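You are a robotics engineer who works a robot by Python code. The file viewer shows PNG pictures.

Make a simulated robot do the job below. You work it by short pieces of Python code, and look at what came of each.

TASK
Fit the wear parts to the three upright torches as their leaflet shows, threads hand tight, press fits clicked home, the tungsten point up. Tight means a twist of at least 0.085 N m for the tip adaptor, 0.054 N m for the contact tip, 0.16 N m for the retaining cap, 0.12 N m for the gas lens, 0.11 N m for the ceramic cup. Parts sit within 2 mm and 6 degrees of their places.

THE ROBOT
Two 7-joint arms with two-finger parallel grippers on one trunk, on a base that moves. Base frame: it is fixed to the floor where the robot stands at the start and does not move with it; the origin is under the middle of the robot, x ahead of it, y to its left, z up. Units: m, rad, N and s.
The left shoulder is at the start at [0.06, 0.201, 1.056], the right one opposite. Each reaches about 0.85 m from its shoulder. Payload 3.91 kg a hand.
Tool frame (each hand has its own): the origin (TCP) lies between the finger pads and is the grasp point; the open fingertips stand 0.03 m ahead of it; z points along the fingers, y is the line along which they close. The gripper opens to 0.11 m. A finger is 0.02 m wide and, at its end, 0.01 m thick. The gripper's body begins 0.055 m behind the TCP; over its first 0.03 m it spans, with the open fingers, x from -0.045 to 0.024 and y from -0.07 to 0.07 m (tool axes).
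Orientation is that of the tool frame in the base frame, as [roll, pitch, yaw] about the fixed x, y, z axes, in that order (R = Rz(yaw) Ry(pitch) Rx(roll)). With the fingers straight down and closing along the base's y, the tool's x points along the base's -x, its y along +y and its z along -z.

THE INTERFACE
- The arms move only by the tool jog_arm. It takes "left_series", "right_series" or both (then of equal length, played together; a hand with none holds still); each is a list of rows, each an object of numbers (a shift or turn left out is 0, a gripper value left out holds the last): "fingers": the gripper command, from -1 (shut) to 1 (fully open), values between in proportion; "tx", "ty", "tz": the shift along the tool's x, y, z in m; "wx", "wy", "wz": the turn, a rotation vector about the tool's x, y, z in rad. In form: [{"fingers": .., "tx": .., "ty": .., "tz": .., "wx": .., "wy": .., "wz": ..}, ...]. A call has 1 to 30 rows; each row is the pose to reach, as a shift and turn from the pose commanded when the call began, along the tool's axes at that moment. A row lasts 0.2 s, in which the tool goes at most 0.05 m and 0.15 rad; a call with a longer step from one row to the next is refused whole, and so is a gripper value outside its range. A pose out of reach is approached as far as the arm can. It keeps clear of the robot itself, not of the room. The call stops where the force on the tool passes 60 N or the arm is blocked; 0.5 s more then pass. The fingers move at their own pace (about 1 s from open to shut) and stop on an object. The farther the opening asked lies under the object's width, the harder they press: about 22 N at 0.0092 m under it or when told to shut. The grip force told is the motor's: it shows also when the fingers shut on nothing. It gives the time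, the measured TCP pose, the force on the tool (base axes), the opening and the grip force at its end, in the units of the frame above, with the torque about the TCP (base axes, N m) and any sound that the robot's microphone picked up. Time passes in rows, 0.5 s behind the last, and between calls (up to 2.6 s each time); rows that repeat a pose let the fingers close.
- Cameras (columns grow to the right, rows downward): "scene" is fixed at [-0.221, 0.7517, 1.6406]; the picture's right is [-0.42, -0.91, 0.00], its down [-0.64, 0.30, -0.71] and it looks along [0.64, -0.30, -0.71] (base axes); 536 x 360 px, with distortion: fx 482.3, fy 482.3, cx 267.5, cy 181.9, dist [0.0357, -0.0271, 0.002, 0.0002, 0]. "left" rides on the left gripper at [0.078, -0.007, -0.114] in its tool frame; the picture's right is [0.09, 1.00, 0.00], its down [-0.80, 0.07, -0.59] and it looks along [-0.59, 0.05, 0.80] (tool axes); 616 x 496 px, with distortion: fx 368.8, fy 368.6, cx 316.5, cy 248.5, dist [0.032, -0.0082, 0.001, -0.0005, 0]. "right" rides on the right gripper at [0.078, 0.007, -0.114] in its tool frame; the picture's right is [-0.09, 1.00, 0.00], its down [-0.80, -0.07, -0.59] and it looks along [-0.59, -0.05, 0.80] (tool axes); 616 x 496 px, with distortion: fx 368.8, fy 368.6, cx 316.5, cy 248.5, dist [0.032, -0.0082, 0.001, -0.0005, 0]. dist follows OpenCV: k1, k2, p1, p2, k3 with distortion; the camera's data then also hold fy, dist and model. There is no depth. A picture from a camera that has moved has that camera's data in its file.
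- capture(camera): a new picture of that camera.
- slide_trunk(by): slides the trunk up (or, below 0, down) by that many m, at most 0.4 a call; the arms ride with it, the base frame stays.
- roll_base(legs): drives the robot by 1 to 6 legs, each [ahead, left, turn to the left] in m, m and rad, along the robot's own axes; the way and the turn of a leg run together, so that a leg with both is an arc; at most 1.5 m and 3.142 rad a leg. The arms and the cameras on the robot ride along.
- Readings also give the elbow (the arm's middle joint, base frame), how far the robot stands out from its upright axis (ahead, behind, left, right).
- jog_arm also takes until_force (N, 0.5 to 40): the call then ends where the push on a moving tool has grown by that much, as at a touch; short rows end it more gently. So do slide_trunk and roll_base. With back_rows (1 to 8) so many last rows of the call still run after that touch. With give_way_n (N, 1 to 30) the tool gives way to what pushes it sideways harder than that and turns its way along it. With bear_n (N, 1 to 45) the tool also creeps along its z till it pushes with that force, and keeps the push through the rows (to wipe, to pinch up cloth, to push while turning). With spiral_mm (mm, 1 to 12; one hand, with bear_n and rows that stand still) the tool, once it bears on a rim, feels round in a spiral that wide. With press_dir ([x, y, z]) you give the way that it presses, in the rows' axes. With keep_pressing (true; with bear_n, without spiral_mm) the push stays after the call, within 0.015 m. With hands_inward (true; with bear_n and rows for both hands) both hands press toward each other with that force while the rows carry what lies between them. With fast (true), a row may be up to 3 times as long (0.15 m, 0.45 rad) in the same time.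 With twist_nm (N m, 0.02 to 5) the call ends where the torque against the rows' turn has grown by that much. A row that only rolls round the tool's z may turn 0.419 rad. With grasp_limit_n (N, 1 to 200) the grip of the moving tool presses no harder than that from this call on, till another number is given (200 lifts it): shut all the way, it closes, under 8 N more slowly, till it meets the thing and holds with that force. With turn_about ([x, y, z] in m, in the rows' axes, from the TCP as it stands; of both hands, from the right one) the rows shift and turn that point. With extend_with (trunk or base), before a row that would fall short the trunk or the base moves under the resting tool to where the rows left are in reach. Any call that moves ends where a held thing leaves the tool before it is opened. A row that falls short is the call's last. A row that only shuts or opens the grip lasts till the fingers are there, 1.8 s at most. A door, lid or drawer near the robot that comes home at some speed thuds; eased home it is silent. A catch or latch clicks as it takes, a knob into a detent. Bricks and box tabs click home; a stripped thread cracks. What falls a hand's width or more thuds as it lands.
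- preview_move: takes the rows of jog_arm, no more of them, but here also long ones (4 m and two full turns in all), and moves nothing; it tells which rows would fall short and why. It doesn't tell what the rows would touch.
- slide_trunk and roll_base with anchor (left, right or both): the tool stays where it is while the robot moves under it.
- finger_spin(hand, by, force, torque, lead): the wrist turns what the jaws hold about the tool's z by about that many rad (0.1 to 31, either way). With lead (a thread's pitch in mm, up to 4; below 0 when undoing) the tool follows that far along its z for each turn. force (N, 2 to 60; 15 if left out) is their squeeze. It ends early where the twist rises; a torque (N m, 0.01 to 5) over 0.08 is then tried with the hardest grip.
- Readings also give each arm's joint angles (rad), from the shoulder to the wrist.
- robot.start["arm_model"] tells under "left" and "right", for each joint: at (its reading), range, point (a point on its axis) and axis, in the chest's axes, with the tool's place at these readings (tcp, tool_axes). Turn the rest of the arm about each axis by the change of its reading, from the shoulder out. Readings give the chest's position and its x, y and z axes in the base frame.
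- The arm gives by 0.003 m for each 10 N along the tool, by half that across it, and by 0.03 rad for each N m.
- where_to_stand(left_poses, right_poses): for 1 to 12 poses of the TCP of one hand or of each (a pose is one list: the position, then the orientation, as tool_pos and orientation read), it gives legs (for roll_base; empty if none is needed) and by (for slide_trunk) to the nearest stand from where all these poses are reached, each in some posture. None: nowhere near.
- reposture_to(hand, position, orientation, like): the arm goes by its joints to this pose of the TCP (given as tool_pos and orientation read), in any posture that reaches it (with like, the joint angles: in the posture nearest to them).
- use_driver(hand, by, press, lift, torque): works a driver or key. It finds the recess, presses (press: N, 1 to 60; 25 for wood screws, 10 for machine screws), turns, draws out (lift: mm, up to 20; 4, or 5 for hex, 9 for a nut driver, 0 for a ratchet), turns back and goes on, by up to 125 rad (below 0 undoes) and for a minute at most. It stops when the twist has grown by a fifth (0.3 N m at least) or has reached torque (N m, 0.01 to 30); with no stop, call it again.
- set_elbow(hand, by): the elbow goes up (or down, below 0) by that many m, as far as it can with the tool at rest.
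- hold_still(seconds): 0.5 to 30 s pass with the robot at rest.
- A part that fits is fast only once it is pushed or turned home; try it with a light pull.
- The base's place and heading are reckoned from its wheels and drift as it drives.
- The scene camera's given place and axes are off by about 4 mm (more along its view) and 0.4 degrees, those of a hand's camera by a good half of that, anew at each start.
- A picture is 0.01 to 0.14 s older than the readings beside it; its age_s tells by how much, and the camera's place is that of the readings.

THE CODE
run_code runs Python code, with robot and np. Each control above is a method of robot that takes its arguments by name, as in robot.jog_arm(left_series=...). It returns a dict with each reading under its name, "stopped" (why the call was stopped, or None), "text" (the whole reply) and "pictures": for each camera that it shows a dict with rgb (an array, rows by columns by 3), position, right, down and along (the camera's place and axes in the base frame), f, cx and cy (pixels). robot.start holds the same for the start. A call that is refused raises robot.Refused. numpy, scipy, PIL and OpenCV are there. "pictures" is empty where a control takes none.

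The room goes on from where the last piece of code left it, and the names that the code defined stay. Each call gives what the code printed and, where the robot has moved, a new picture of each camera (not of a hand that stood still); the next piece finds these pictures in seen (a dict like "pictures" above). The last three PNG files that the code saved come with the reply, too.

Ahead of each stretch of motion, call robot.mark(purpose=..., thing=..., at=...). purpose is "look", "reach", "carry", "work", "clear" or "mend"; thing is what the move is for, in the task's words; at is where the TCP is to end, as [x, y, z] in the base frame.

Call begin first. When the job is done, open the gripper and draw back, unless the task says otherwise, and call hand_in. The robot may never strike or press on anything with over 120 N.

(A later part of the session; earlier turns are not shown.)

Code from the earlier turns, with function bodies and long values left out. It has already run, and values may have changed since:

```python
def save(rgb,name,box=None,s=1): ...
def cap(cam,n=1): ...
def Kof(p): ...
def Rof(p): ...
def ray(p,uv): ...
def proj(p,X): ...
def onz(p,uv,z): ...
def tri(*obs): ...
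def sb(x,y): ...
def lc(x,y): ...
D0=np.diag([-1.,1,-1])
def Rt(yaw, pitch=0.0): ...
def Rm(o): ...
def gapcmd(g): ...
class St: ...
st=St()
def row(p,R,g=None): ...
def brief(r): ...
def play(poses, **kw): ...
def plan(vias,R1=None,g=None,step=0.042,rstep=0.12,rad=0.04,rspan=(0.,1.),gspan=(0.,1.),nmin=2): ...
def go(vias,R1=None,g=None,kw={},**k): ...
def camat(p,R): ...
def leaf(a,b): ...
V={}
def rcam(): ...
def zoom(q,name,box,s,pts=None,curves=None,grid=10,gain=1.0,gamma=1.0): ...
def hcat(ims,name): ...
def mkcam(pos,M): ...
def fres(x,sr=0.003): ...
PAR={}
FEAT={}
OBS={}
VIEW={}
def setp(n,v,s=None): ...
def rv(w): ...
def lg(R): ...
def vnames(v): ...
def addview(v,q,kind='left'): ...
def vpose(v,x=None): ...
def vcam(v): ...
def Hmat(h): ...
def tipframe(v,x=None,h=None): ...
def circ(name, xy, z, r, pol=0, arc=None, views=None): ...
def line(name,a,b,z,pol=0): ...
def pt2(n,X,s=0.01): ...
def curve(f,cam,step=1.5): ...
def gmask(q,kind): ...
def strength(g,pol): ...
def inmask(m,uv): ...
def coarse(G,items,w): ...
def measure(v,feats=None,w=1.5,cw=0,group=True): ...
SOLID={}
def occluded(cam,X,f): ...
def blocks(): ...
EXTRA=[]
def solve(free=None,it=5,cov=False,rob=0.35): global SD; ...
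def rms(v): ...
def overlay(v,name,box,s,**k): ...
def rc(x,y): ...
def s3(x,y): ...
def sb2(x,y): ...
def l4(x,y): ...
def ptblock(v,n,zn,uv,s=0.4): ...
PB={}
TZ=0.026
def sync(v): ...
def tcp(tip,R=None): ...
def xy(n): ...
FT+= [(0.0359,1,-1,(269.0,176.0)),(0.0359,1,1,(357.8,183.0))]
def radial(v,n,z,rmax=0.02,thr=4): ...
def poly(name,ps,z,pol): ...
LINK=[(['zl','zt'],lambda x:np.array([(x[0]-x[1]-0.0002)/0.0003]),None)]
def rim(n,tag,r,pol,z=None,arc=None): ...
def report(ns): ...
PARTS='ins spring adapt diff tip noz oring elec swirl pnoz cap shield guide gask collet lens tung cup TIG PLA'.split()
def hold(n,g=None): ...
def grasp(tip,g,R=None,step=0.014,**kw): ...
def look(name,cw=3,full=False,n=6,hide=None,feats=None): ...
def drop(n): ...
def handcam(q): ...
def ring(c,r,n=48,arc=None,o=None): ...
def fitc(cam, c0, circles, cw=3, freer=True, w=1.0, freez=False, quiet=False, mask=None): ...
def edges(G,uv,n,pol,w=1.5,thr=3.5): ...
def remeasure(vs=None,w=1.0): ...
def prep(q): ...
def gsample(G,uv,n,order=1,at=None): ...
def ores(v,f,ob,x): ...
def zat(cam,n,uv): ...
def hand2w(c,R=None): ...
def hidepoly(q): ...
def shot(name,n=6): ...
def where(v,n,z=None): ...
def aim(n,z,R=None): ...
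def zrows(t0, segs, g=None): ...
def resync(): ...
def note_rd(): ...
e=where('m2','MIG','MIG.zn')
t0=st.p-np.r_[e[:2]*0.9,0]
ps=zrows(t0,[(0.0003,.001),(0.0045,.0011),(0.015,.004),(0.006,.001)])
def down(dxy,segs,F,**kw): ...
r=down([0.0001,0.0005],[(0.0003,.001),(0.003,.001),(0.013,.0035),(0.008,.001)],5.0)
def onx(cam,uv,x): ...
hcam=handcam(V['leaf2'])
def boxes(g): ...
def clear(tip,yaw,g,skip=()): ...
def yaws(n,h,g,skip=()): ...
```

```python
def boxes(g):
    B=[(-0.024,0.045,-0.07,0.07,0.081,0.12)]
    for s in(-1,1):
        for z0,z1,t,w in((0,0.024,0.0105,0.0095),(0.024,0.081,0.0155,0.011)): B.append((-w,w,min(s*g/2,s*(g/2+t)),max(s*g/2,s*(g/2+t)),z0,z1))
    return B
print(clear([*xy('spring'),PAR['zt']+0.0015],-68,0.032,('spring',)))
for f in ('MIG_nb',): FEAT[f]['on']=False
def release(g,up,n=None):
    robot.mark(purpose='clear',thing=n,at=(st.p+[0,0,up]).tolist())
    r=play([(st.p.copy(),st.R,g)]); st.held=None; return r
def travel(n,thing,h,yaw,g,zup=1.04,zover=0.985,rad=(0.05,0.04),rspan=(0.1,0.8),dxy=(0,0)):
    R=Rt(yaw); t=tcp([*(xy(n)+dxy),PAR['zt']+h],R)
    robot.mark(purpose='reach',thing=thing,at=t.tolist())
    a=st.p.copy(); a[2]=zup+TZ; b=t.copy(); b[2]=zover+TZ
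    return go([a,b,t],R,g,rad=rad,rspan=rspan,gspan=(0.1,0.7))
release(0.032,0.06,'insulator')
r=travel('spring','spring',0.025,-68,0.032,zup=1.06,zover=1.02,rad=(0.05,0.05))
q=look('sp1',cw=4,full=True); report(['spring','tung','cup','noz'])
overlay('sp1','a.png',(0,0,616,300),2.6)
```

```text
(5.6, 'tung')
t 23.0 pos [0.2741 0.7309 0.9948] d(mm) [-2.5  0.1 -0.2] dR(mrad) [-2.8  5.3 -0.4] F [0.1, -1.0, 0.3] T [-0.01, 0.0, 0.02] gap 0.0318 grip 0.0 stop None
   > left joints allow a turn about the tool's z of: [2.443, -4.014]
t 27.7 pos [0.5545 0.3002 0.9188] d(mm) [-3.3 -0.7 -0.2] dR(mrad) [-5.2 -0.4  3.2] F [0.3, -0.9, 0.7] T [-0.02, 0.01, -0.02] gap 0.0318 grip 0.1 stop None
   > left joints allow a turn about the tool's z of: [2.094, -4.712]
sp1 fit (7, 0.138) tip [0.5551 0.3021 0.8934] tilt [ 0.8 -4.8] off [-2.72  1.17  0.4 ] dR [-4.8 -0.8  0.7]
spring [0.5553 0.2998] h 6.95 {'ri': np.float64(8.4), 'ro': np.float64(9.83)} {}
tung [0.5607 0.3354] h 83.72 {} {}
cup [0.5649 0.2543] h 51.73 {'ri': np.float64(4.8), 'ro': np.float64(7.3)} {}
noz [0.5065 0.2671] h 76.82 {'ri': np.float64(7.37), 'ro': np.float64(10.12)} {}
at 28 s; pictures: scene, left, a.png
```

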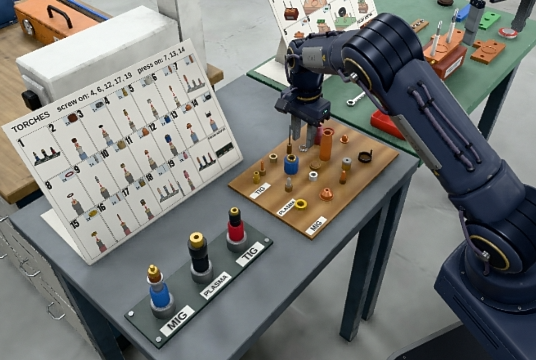

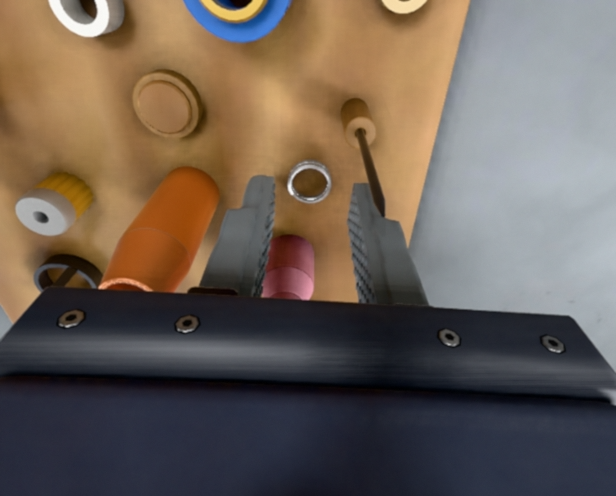

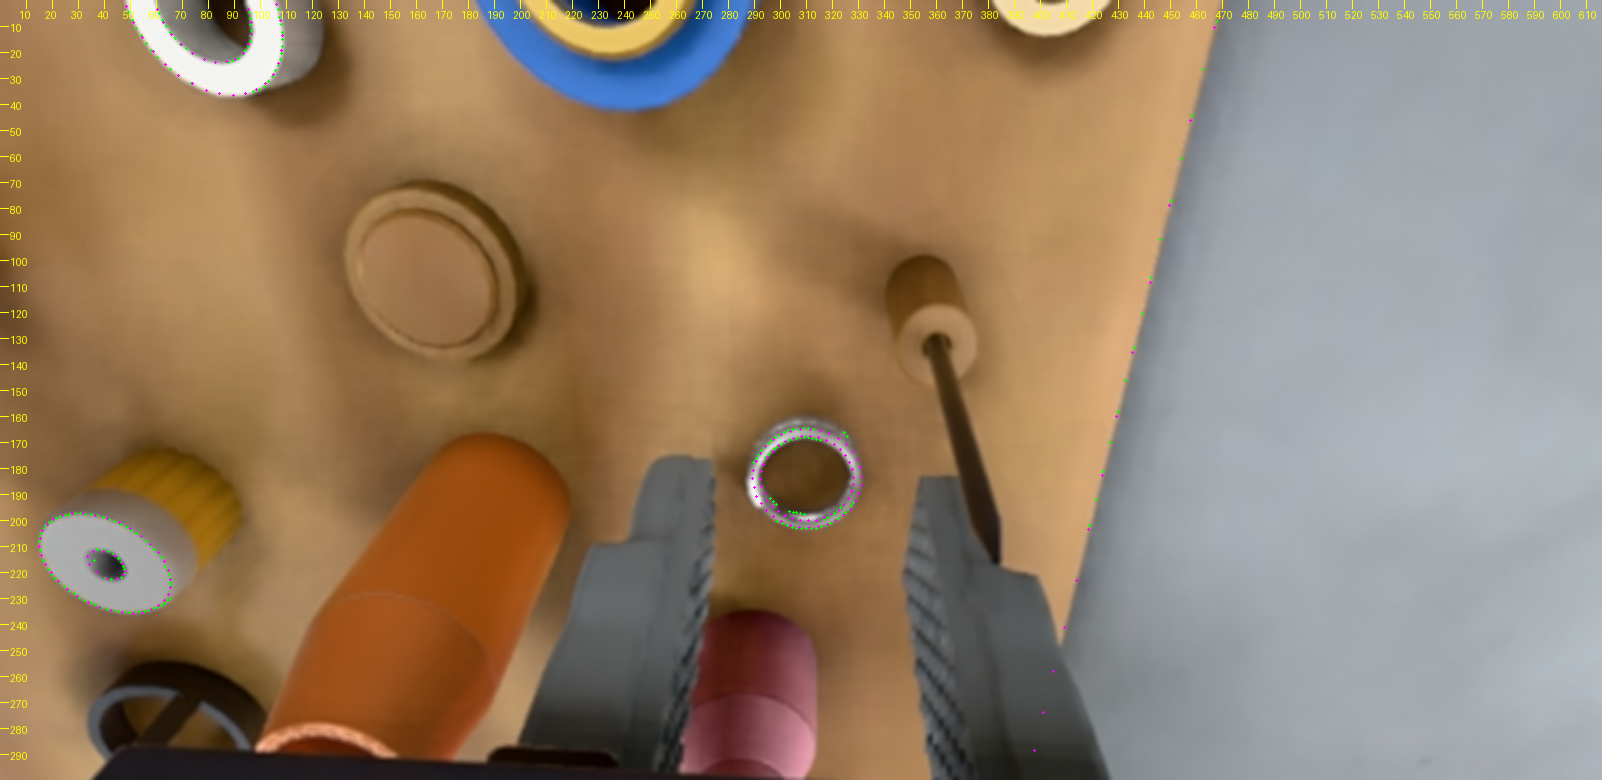

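```python
print(radial('sp1','disc',PAR['disc.z']),radial('sp1','wst',PAR['wst.z']))
rim('disc','o',10.5,1); rim('wst','o',5.8,1)
for f in ('disc_o','wst_o'): FEAT[f]['views']=lambda v:v not in('S0','L0')
for v in ('ins1','ins2','sp1','R0'): measure(v,['disc_o','wst_o'],cw=2)
PB[('tung','sp1')]=ptblock('sp1','tung','tung.z',(384,217.5),0.7); PB[('tung','ins1')]=ptblock('ins1','tung','tung.z',(62,257),0.5); EXTRA[:]=list(PB.values())+LINK
solve(it=3); remeasure(['sp1','ins1','ins2']); solve(it=3,cov=True); report(['spring','tung','wst','disc','lens']); sync('sp1'); print(np.array([PAR[n] for n in vnames('H')]),PAR['tipz'],PAR['zt'])
tip=[*xy('spring'),PAR['zt']+0.002]; print(clear(tip,-68,0.032,('spring',)))
t=tcp(tip); robot.mark(purpose='reach',thing='spring',at=t.tolist())
r=go([t+[0,0,0.015],t],rad=0.004,step=0.009)
q=look('sp2',cw=3); print('tip over tray',tipframe('sp2')[0][2]-PAR['zt'],tipframe('sp2')[0][:2]-xy('spring'))
overlay('sp2','a.png',(250,140,380,260),8)
```

```text
[(np.float64(10.0), -5.5), (np.float64(11.1), 4.6), (np.float64(11.3), 4.8), (np.float64(12.2), -4.9)] [(np.float64(1.9), 18.3), (np.float64(5.6), -8.1)]
spring [0.5549 0.2999] h 7.61 {'ri': np.float64(8.25), 'ro': np.float64(9.91)} {}
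tung [0.5589 0.3358] h 85.43 {} {}
wst [0.5583 0.3366] h 25.85 {'ro': np.float64(5.43)} {}
disc [0.486  0.3054] h 11.18 {'ro': np.float64(10.68)} {}
lens [0.454  0.2404] h 24.64 {'ri': np.float64(2.83), 'ro': np.float64(9.59)} {}
[ 0.0762 -0.0054 -0.1394 -0.0058  0.0045  0.0029] 0.02606755186118506 0.8679871837748981
(6.1, 'noz')
t 28.9 pos [0.557  0.2972 0.8982] d(mm) [-0.6 -1.4  2.6] dR(mrad) [-4.9 -1.3  3.2] F [0.5, -0.1, 4.6] T [0.02, 0.08, 0.0] gap 0.0316 grip 0.1 stop None
   > left joints allow a turn about the tool's z of: [2.269, -4.712]
sp2 fit (9, 0.166) tip [0.5561 0.2993 0.8719] tilt [ 2.4 -2.6] off [-1.48  0.69  2.25] dR [-2.6 -2.4  1.6]
tip over tray 0.0039033555942550313 [ 0.0012 -0.0006]
at 29 s; pictures: scene, left, a.png
```

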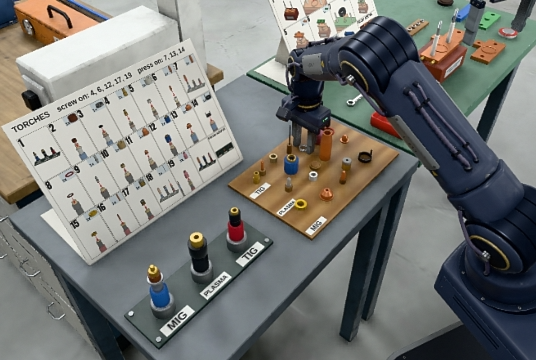

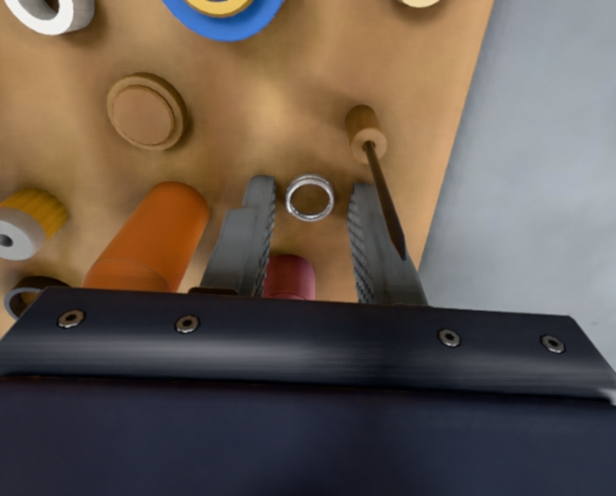

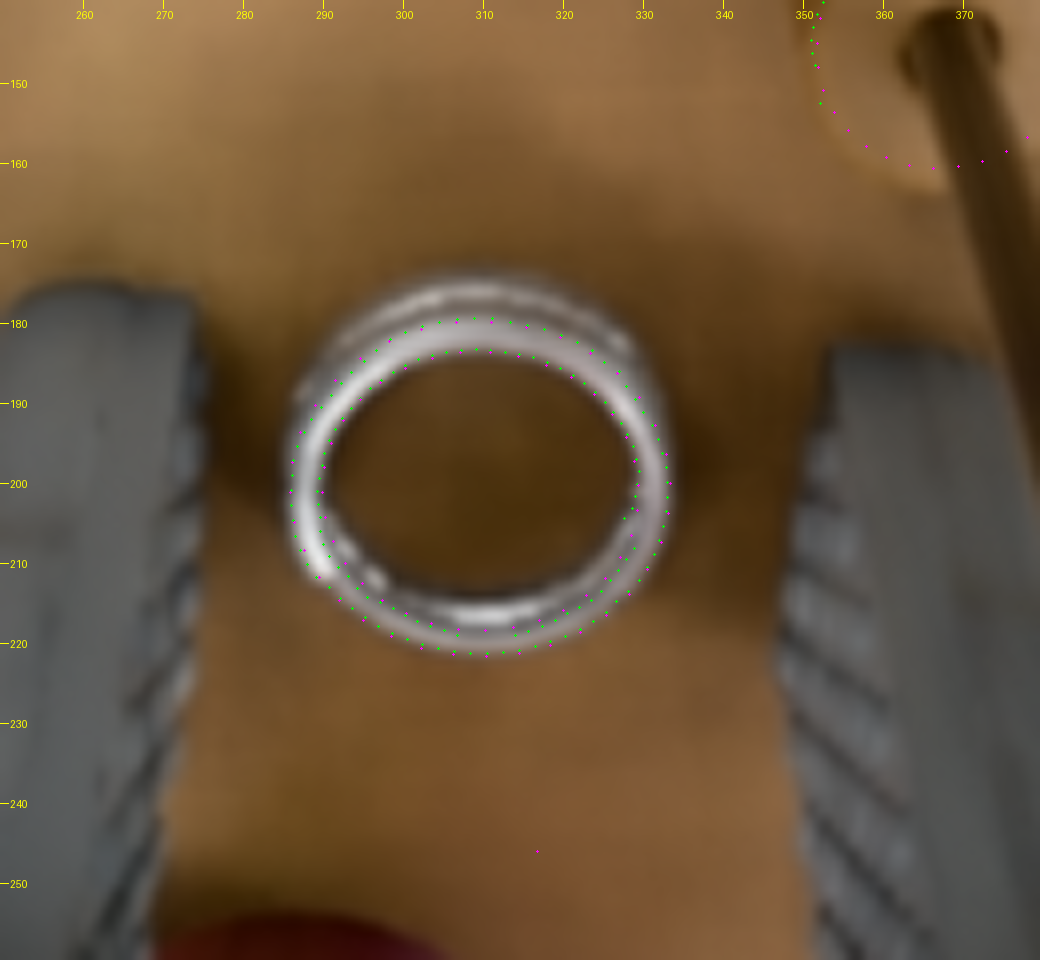

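```python
FT+=[(0.0197,1,-1,(288.2,177.7)),(0.0197,1,1,(339.0,181.6)),(0.0316,1,-1,(273.9,176.6)),(0.0316,1,1,(353.2,182.6))]
setp('fd',0.0008)
_blocks=blocks
def blocks():
    B=_blocks(); B=[b for b in B if b[0][-1]!='fw']
    def ff(x):
        c=mkcam(x[:3],Hmat(x[:6])); return np.ravel([(proj(c,[sx*x[6],sy*(g/2+x[7]),0])[0]-uv)/0.35 for g,sx,sy,uv in FT])
    return B+[(vnames('H')+['fw','fd'],ff,None)]
for k in list(OBS):
    if k[1] in('wst_o','spring_i','spring_o') and k[0] in('L0','R0'): del OBS[k]
solve(it=4,cov=True)
print(np.array([PAR[n] for n in vnames('H')]),[round(SD[n]*1e3,2) for n in vnames('H')],PAR['tipz'],PAR['fw'],PAR['fd'],PAR['zt'])
for v in ('sp1','sp2'):
    print(v,tipframe(v)[0]-[0,0,PAR['zt']],{f:round(float(np.median(np.abs(ores(v,f,ob,np.array([PAR[n] for n in vnames(v)+FEAT[f]['p']]))))),2) for (vv,f),ob in OBS.items() if vv==v})
report(['spring','wst','disc','lens','cap','diff','swirl'])
overlay('sp2','a.png',(0,0,310,300),5);overlay('sp2','b.png',(250,0,560,300),5)
```

```text
[ 0.0775 -0.0056 -0.1417 -0.006   0.0045  0.0024] [np.float64(0.2), np.float64(0.13), np.float64(0.31), np.float64(0.68), np.float64(0.81), np.float64(0.78)] 0.027494989736396608 0.009414040663856916 0.0008276111431692971 0.868947377307148
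sp1 [0.555  0.3009 0.023 ] {'tray_1': 0.05, 'diff_i': 0.05, 'diff_o': 0.06, 'spring_i': 0.12, 'spring_o': 0.14, 'lens_i': 0.09, 'lens_o': 0.07, 'disc_o': 0.4, 'wst_o': 0.09}
sp2 [0.5561 0.2979 0.0016] {'tray_1': 0.04, 'diff_i': 0.07, 'diff_o': 0.09, 'spring_i': 0.16, 'spring_o': 0.28, 'lens_i': 0.05, 'lens_o': 0.1, 'disc_o': 0.5, 'wst_o': 0.15}
spring [0.5542 0.2997] h 7.75 {'ri': np.float64(8.28), 'ro': np.float64(9.83)} {}
wst [0.5575 0.3363] h 25.89 {'ro': np.float64(5.5)} {}
disc [0.4853 0.3051] h 11.08 {'ro': np.float64(10.69)} {}
lens [0.4533 0.2401] h 24.6 {'ri': np.float64(2.85), 'ro': np.float64(9.58)} {}
cap [0.5005 0.3602] h 40.65 {'ri': np.float64(7.82), 'ro': np.float64(10.31)} {}
diff [0.4541 0.3269] h 13.6 {'ri': np.float64(5.79), 'ro': np.float64(9.52)} {}
swirl [0.5483 0.3833] h 14.1 {'ri': np.float64(5.88), 'ro': np.float64(9.44)} {}
at 29 s; pictures: a.png, b.png
```

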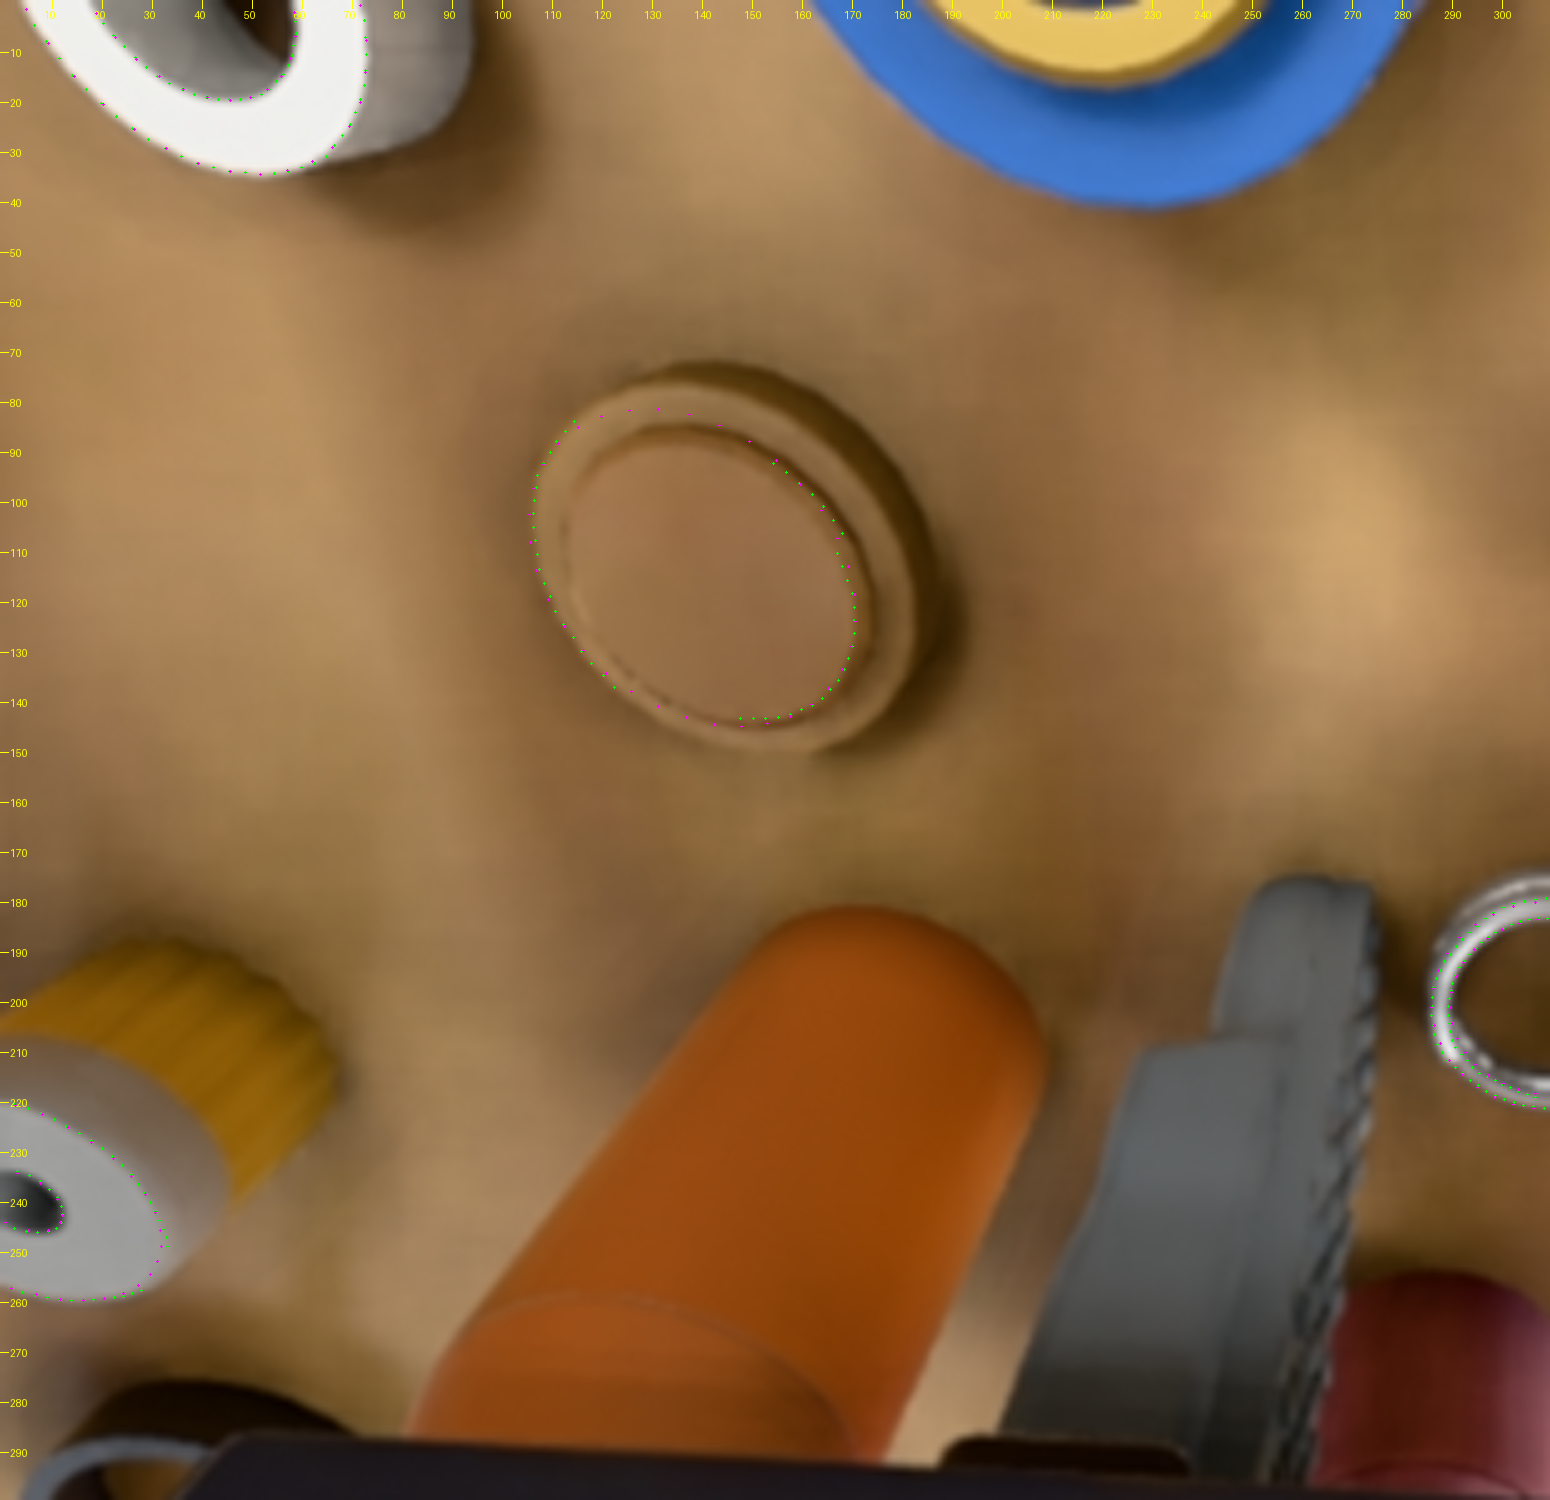

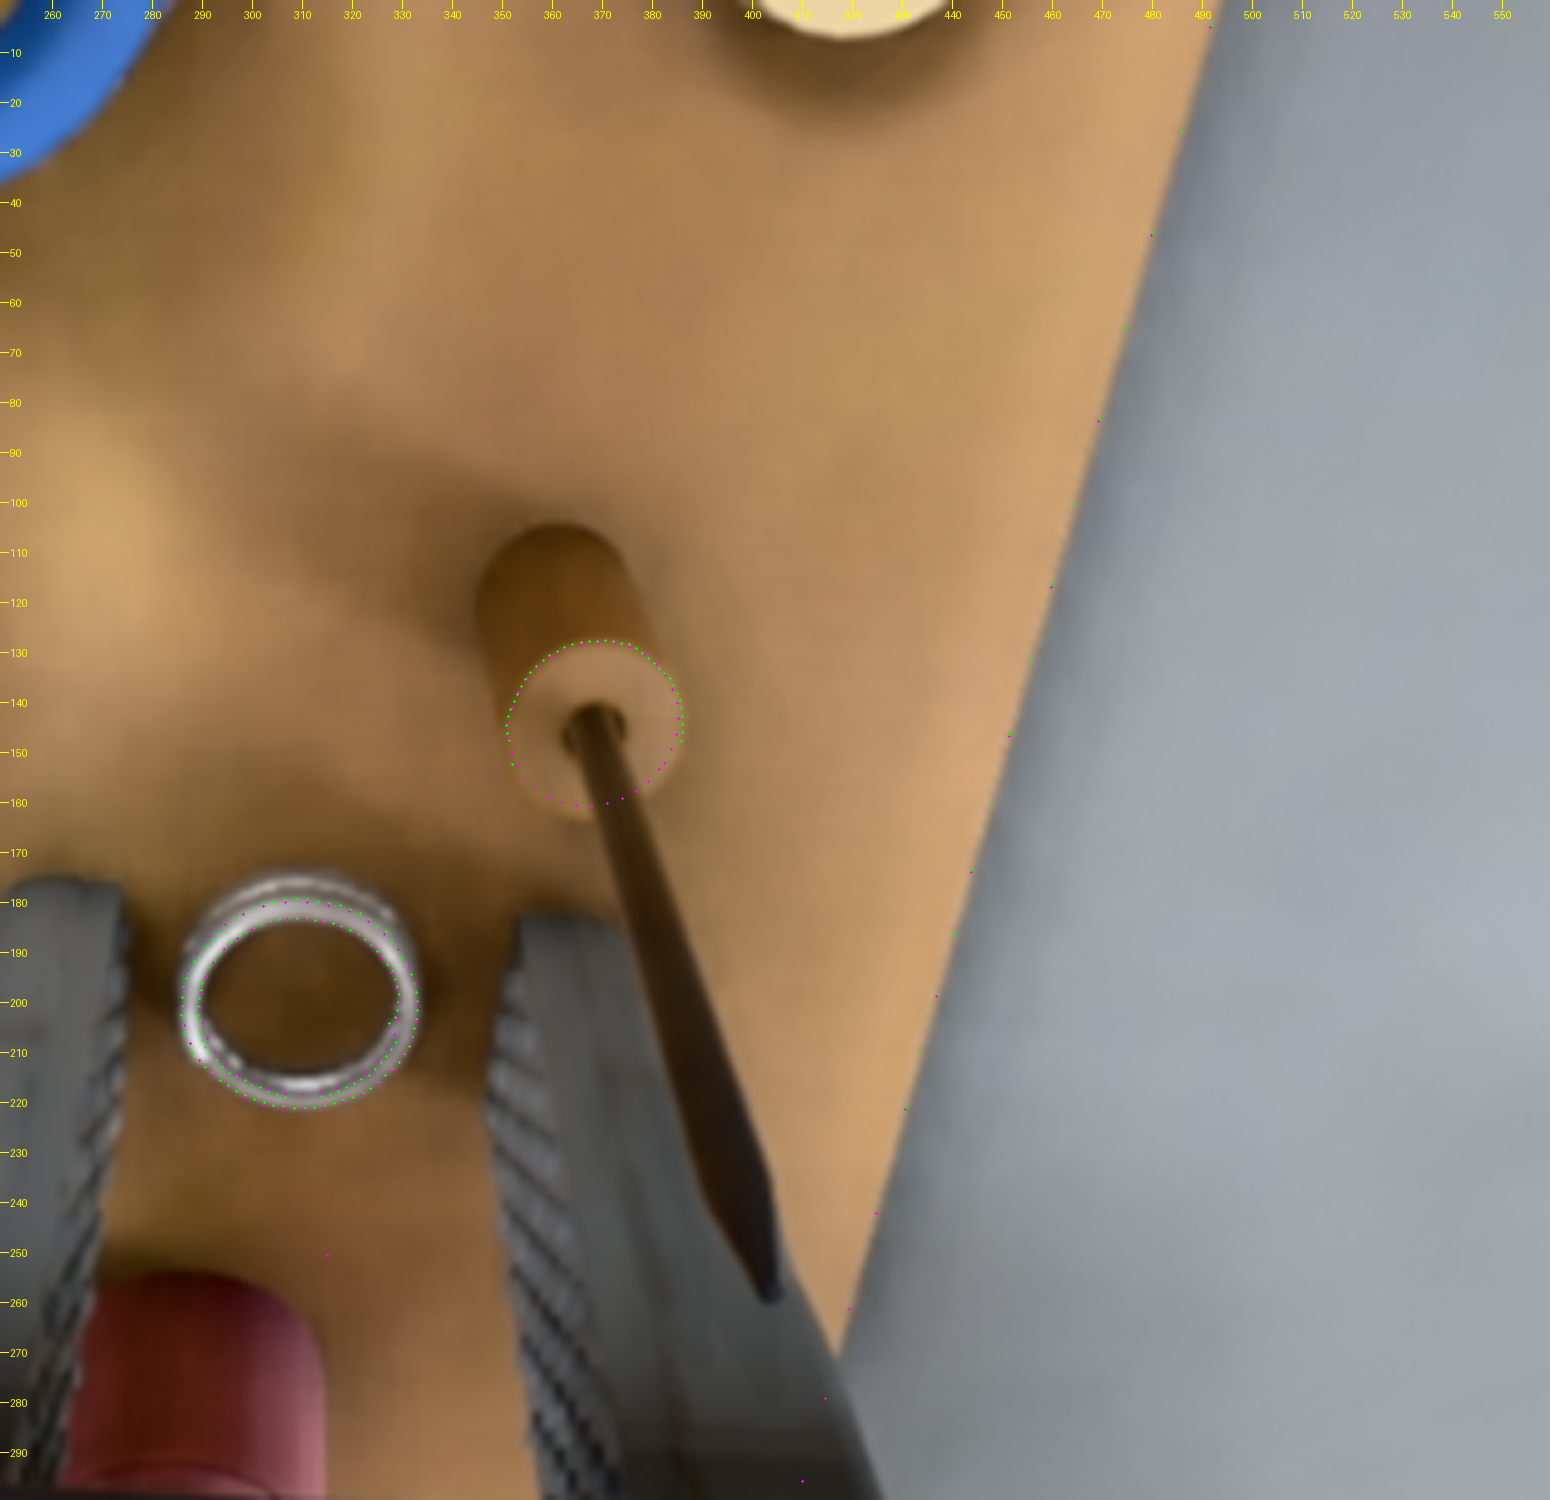

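```python
def kill(f):
    for k in [k for k in OBS if k[1]==f]: del OBS[k]
    FEAT[f]['on']=False
kill('disc_o'); kill('wst_o')
for k in [k for k in PB if k[0] in('disc','spring')]: del PB[k]
EXTRA[:]=list(PB.values())+LINK
solve(it=4)
def footz(v,n,r_,pol,arc=(0,70)):
    cam=vcam(v); G=prep(cam); out=[]
    for z in np.arange(-0.004,0.004,0.0001):
        X,N=ring(np.r_[xy(n),PAR['zt']+z],r_,72,arc,cam['position']); uv=proj(cam,X); nn=proj(cam,X+1e-4*N)-uv; nn/=np.linalg.norm(nn,axis=1)[:,None]
        ok=inmask(np.ones((300,616)),uv); out.append((strength(gsample(G,uv[ok],nn[ok],3),pol).mean(),z))
    s,z=max(out); return round(z*1e3,2),round(float(s),1)
for v in ('ins1','ins2','sp1','sp2'): print(v,'diff foot',footz(v,'diff',PAR['diff.ro'],0))
for v in ('ins1','ins2'): print(v,'ins foot',footz(v,'ins',PAR['ins.ro'],0))
for v in ('ins2',): print(v,'swirl foot',footz(v,'swirl',PAR['swirl.ro'],0))
for v in ('sp1','sp2'): print(v,'spring foot',footz(v,'spring',PAR['spring.ro'],0,(0,50)),tipframe(v)[0]-[0,0,PAR['zt']])
report(['spring','diff','swirl','ins']); print(PAR['zl']-PAR['zt'],PAR['zp']-PAR['zt'])
for v in ('sp1','sp2'): print(v,V[v]['rd'][0],V[v]['position'],vpose(v)[0])
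```

```text
ins1 diff foot (np.float64(1.2), 9.0)
ins2 diff foot (np.float64(0.9), 7.3)
sp1 diff foot (np.float64(0.9), 14.2)
sp2 diff foot (np.float64(0.8), 16.1)
ins1 ins foot (np.float64(0.2), 18.0)
ins2 ins foot (np.float64(0.3), 17.1)
ins2 swirl foot (np.float64(-0.3), 4.1)
sp1 spring foot (np.float64(2.4), 13.3) [0.555  0.3009 0.0231]
sp2 spring foot (np.float64(2.7), 19.6) [0.5561 0.2979 0.0016]
spring [0.5542 0.2996] h 7.68 {'ri': np.float64(8.29), 'ro': np.float64(9.83)} {}
diff [0.4541 0.3269] h 13.61 {'ri': np.float64(5.79), 'ro': np.float64(9.52)} {}
swirl [0.5482 0.3833] h 14.24 {'ri': np.float64(5.87), 'ro': np.float64(9.43)} {}
ins [0.4653 0.437 ] h 13.07 {'ri': np.float64(8.17), 'ro': np.float64(10.36)} {}
0.0009223638167848991 0.0010556740869556158
sp1 [0.5545 0.3002 0.9188] [0.5181 0.371  1.0339] [0.5206 0.3713 1.0333]
sp2 [0.557  0.2972 0.8982] [0.5199 0.3671 1.0132] [0.5215 0.3681 1.012 ]
at 29 s; pictures: none, as the robot has not moved
```

```python
TZ=0.028
def zs(): return PAR['zt']+0.0007     # the tray's face
p,R=sync('sp2'); d=np.r_[xy('spring')-p[:2],0.0024]; t=st.p+d
r=play([(t,st.R,None),(t,st.R,None),(t,st.R,0.0125)])
drop('spring'); q=look('sp3',cw=3); p,R=tipframe('sp3'); print('tip over tray',p[2]-zs(),p[:2]-xy('spring'))
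SPR=[(0,0.0083,-1,None),(0,0.0098,1,None)]
c2=D0@tipframe('sp2')[1].T@(np.r_[xy('spring'),PAR['spring.z']]-tipframe('sp2')[0]); print(c2); fitc(handcam(V['sp2']),c2,SPR)
hcam=handcam(q); c,rs=fitc(hcam,[0,0,PAR['spring.z']-p[2]],SPR); print('expected',D0@R.T@(np.r_[xy('spring'),PAR['spring.z']]-p))
zoom(hcam,'a.png',(265,155,365,245),10,curves=hcam['dbg'])
```

```text
t 30.5 pos [0.5535 0.2983 0.8984] d(mm) [-2.2 -2.   0.4] dR(mrad) [ 2.8 -1.7  2.2] F [0.2, 0.0, 0.2] T [0.03, 0.04, -0.01] gap 0.0198 grip 17.5 stop None
   > left joints allow a turn about the tool's z of: [2.269, -4.712]
sp3 fit (5, 0.071) tip [0.5542 0.2994 0.8706] tilt [1.9 2.6] off [-1.51 -0.85  0.55] dR [ 2.6 -1.9  0.6]
tip over tray 0.000949791921292964 [ 0.     -0.0002]
[-0.0023 -0.0011  0.0061]
  circle at [-2.25 -1.1   6.07] r [8.42 9.79] n [65, 72] med mm 0.102
  circle at [0.4  0.16 6.03] r [8.41 9.72] n [63, 72] med mm 0.113
expected [-0.0002  0.0001  0.006 ]
at 31 s; pictures: scene, left, a.png
```

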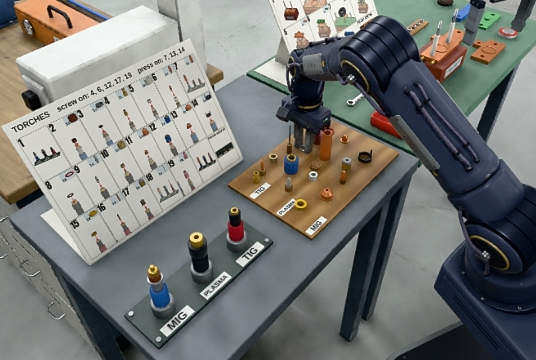

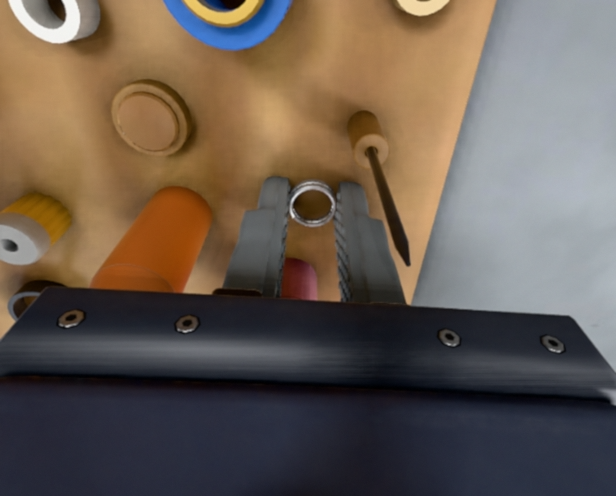

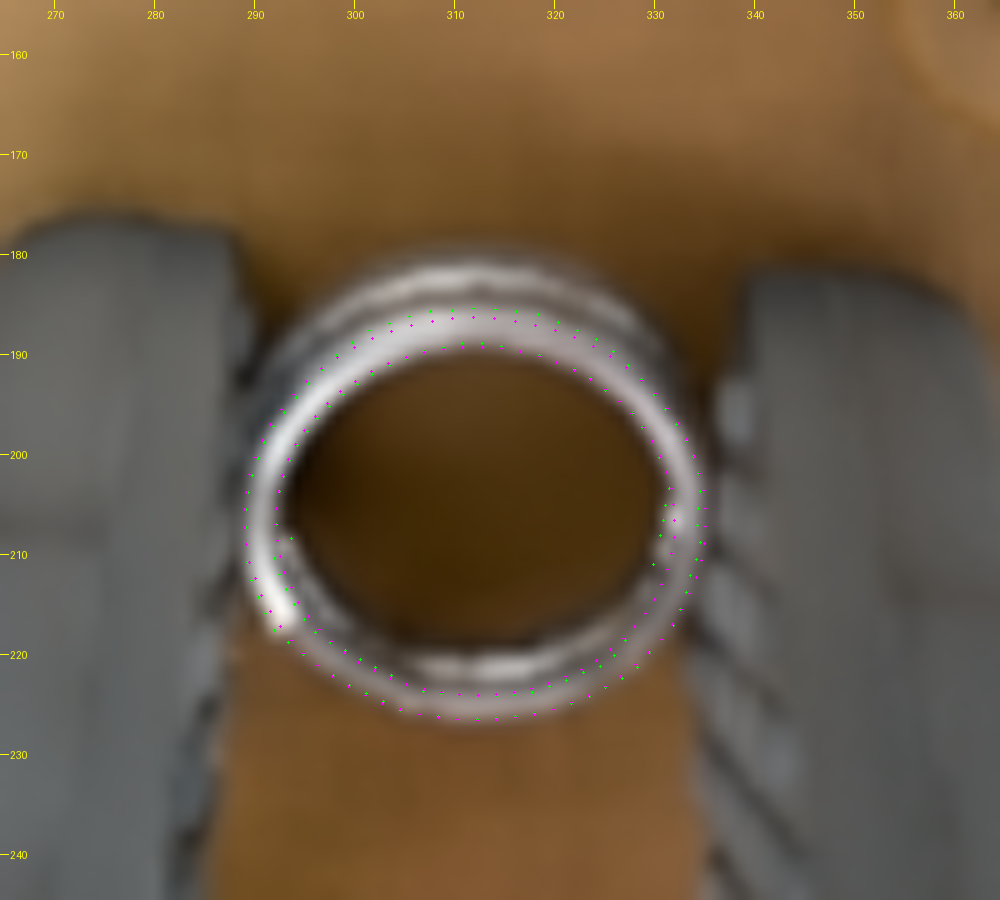

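```python
st.held=(np.array([0.0002,0.0002,-0.001]),[(0,0.007,0.010)])
def offs(vs):
    for v in vs:
        p,R=tipframe(v); cp,cR=VIEW[v]['q']['cmd']; print(v,np.round((p-cp-cR[:,2]*TZ)*1e3,2),np.round(lg(R@cR.T)*1e3,1))
offs([v for v in VIEW if 'cmd' in VIEW[v]['q']])
def carry(thing,n,zfoot,yaw,ref,zclear=1.05,rad=(0.06,0.03),zlift=None,rspan=(0.15,0.8),pre=None):
    sync(ref); R=Rt(yaw); t=aim(n,zfoot,R)
    robot.mark(purpose='carry',thing=thing,at=t.tolist())
    a=st.p.copy(); a[2]=(zlift or zclear)+TZ; b=t.copy(); b[2]=max(zclear+TZ,t[2]+0.05)
    return go((pre or [])+[a,b,t],R,rad=rad,rspan=rspan)
r=carry('spring','MIG',PAR['MIG.zn']+0.004,-50,'m2',zclear=1.05,zlift=1.03)
q=look('m5',cw=4,full=True); where('m5','MIG','MIG.zn'); report(['MIG'])
hcam=handcam(q); c,rs=fitc(hcam,[0,0,0.006],SPR)
overlay('m5','a.png',(0,0,616,300),2.6);overlay('m5','b.png',(250,110,380,260),8)
```

```text
ins1 [-2.12 -2.14  2.52] [-0.8  1.9  0. ]
ins2 [-0.94 -2.86  0.5 ] [ 4.   2.8 -0. ]
ins3 [-1.83 -1.47  1.64] [ 1.5  5.3 -0.6]
c1 [-2.09 -0.94  1.35] [-2.5  3.2 -1.4]
m1 [-2.72 -1.59  1.16] [-2.3  3.8 -1.9]
m2 [-1.95 -0.71  0.38] [-1.9  4.  -1. ]
m3 [-1.74 -1.05  0.42] [ 0.3  4.  -0.8]
m4 [-1.76 -0.63  0.59] [-0.6  2.9 -0.7]
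sp1 [-2.75 -0.05  1.04] [-5.  -0.1  2.2]
sp2 [-1.53 -0.63  2.92] [-3.1 -2.   1.9]
sp3 [-1.51 -0.85  0.55] [ 2.6 -1.9  0.6]
t 34.9 pos [0.2742 0.7295 1.0198] d(mm) [-1.5 -0.8  0.1] dR(mrad) [-1.7  2.  -0.9] F [-0.8, 0.2, -0.7] T [0.0, 0.01, 0.03] gap 0.0198 grip 17.2 stop None
   > left joints allow a turn about the tool's z of: [1.047, -5.236]
m5 fit (7, 0.056) tip [0.2736 0.7297 0.9925] tilt [-2.6 -2.8] off [-2.06 -0.69  0.77] dR [-2.8  2.6 -1.7]
  part foot from MIG [0.07 0.07 4.31]
MIG [0.2738 0.7296] h 128.75 {'rs': np.float64(2.92), 'rn': np.float64(7.18), 'rf': np.float64(13.37), 'rnb': np.float64(7.73)} {'zn': np.float64(118.32), 'zf': np.float64(97.14)}
  circle at [0.46 0.18 6.  ] r [8.39 9.7 ] n [66, 72] med mm 0.066
at 35 s; pictures: scene, left, a.png, b.png
```

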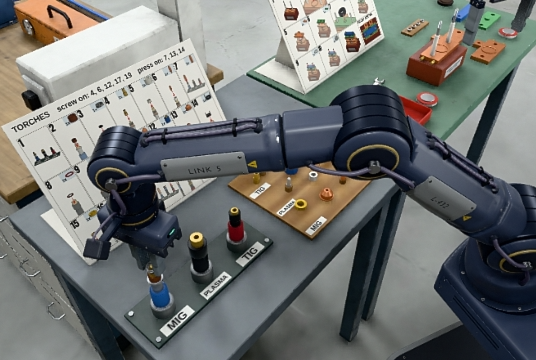

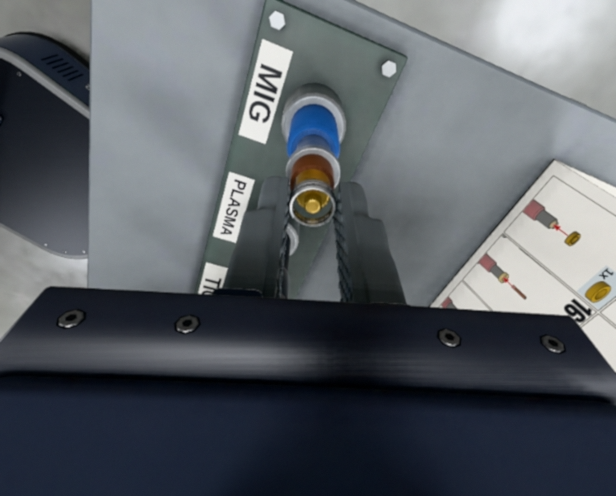

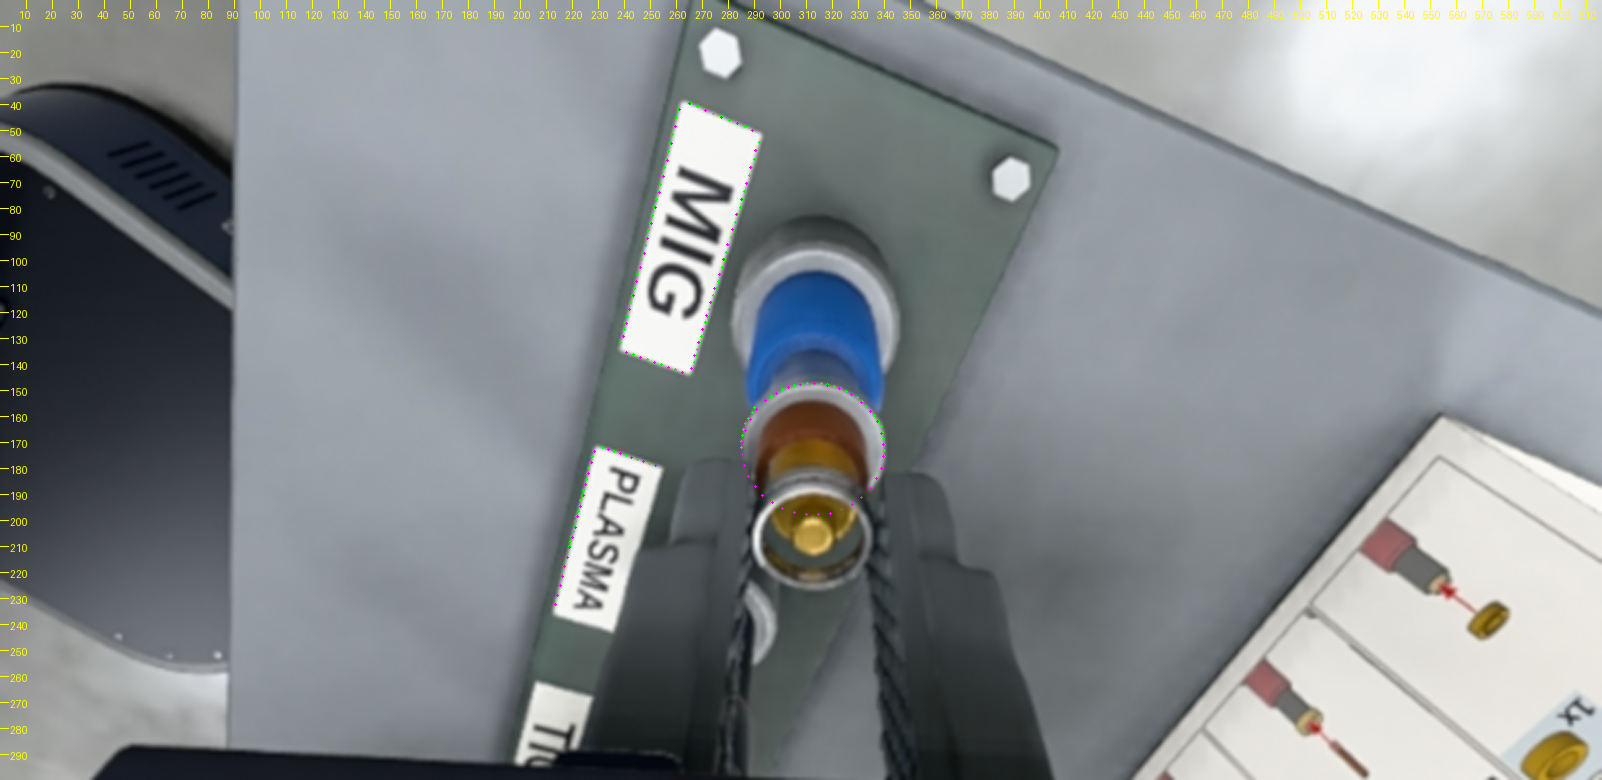

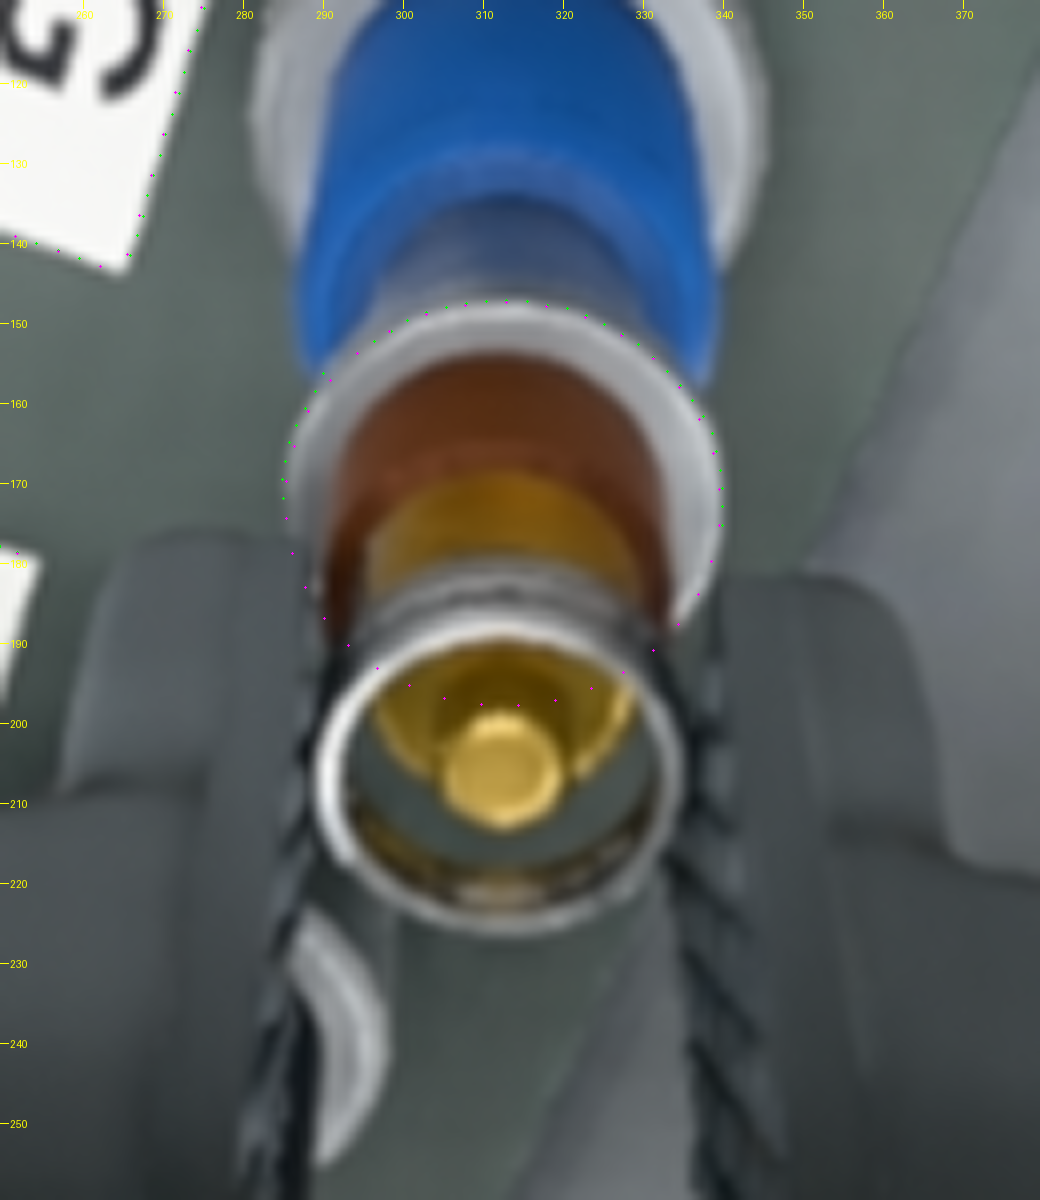

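```python
r=down([0,0],[(0.003,.003),(0.003,.0012),(0.004,.0022),(0.005,.001)],4.0)
q=look('m6',cw=3); where('m6','MIG','MIG.zf')
overlay('m6','a.png',(250,110,380,260),8)
```

```text
t 37.5 pos [0.2731 0.7303 1.0076] d(mm) [ -2.6  -0.  -12.1] dR(mrad) [-0.4  0.5 -0.9] F [1.8, 0.1, 0.3] T [0.04, -0.04, -0.01] gap 0.0198 grip 17.0 stop stopped in row 11 (left hand): the force on the tool changed by as much as was asked; the commanded pose now lies on the row's line, as far along as the tool got
   > left joints allow a turn about the tool's z of: [1.047, -5.236]
   > stopped in row 11 (left hand): the force on the tool changed by as much as was asked; the commanded pose now lies on the row's line, as far along as the tool got
m6 fit (7, 0.063) tip [0.2735 0.7298 0.9801] tilt [-1.3 -0.9] off [-2.21 -0.59  0.59] dR [-0.9  1.3 -2.2]
  part foot from MIG [-0.08  0.18 13.12]
at 38 s; pictures: scene, left, a.png
```

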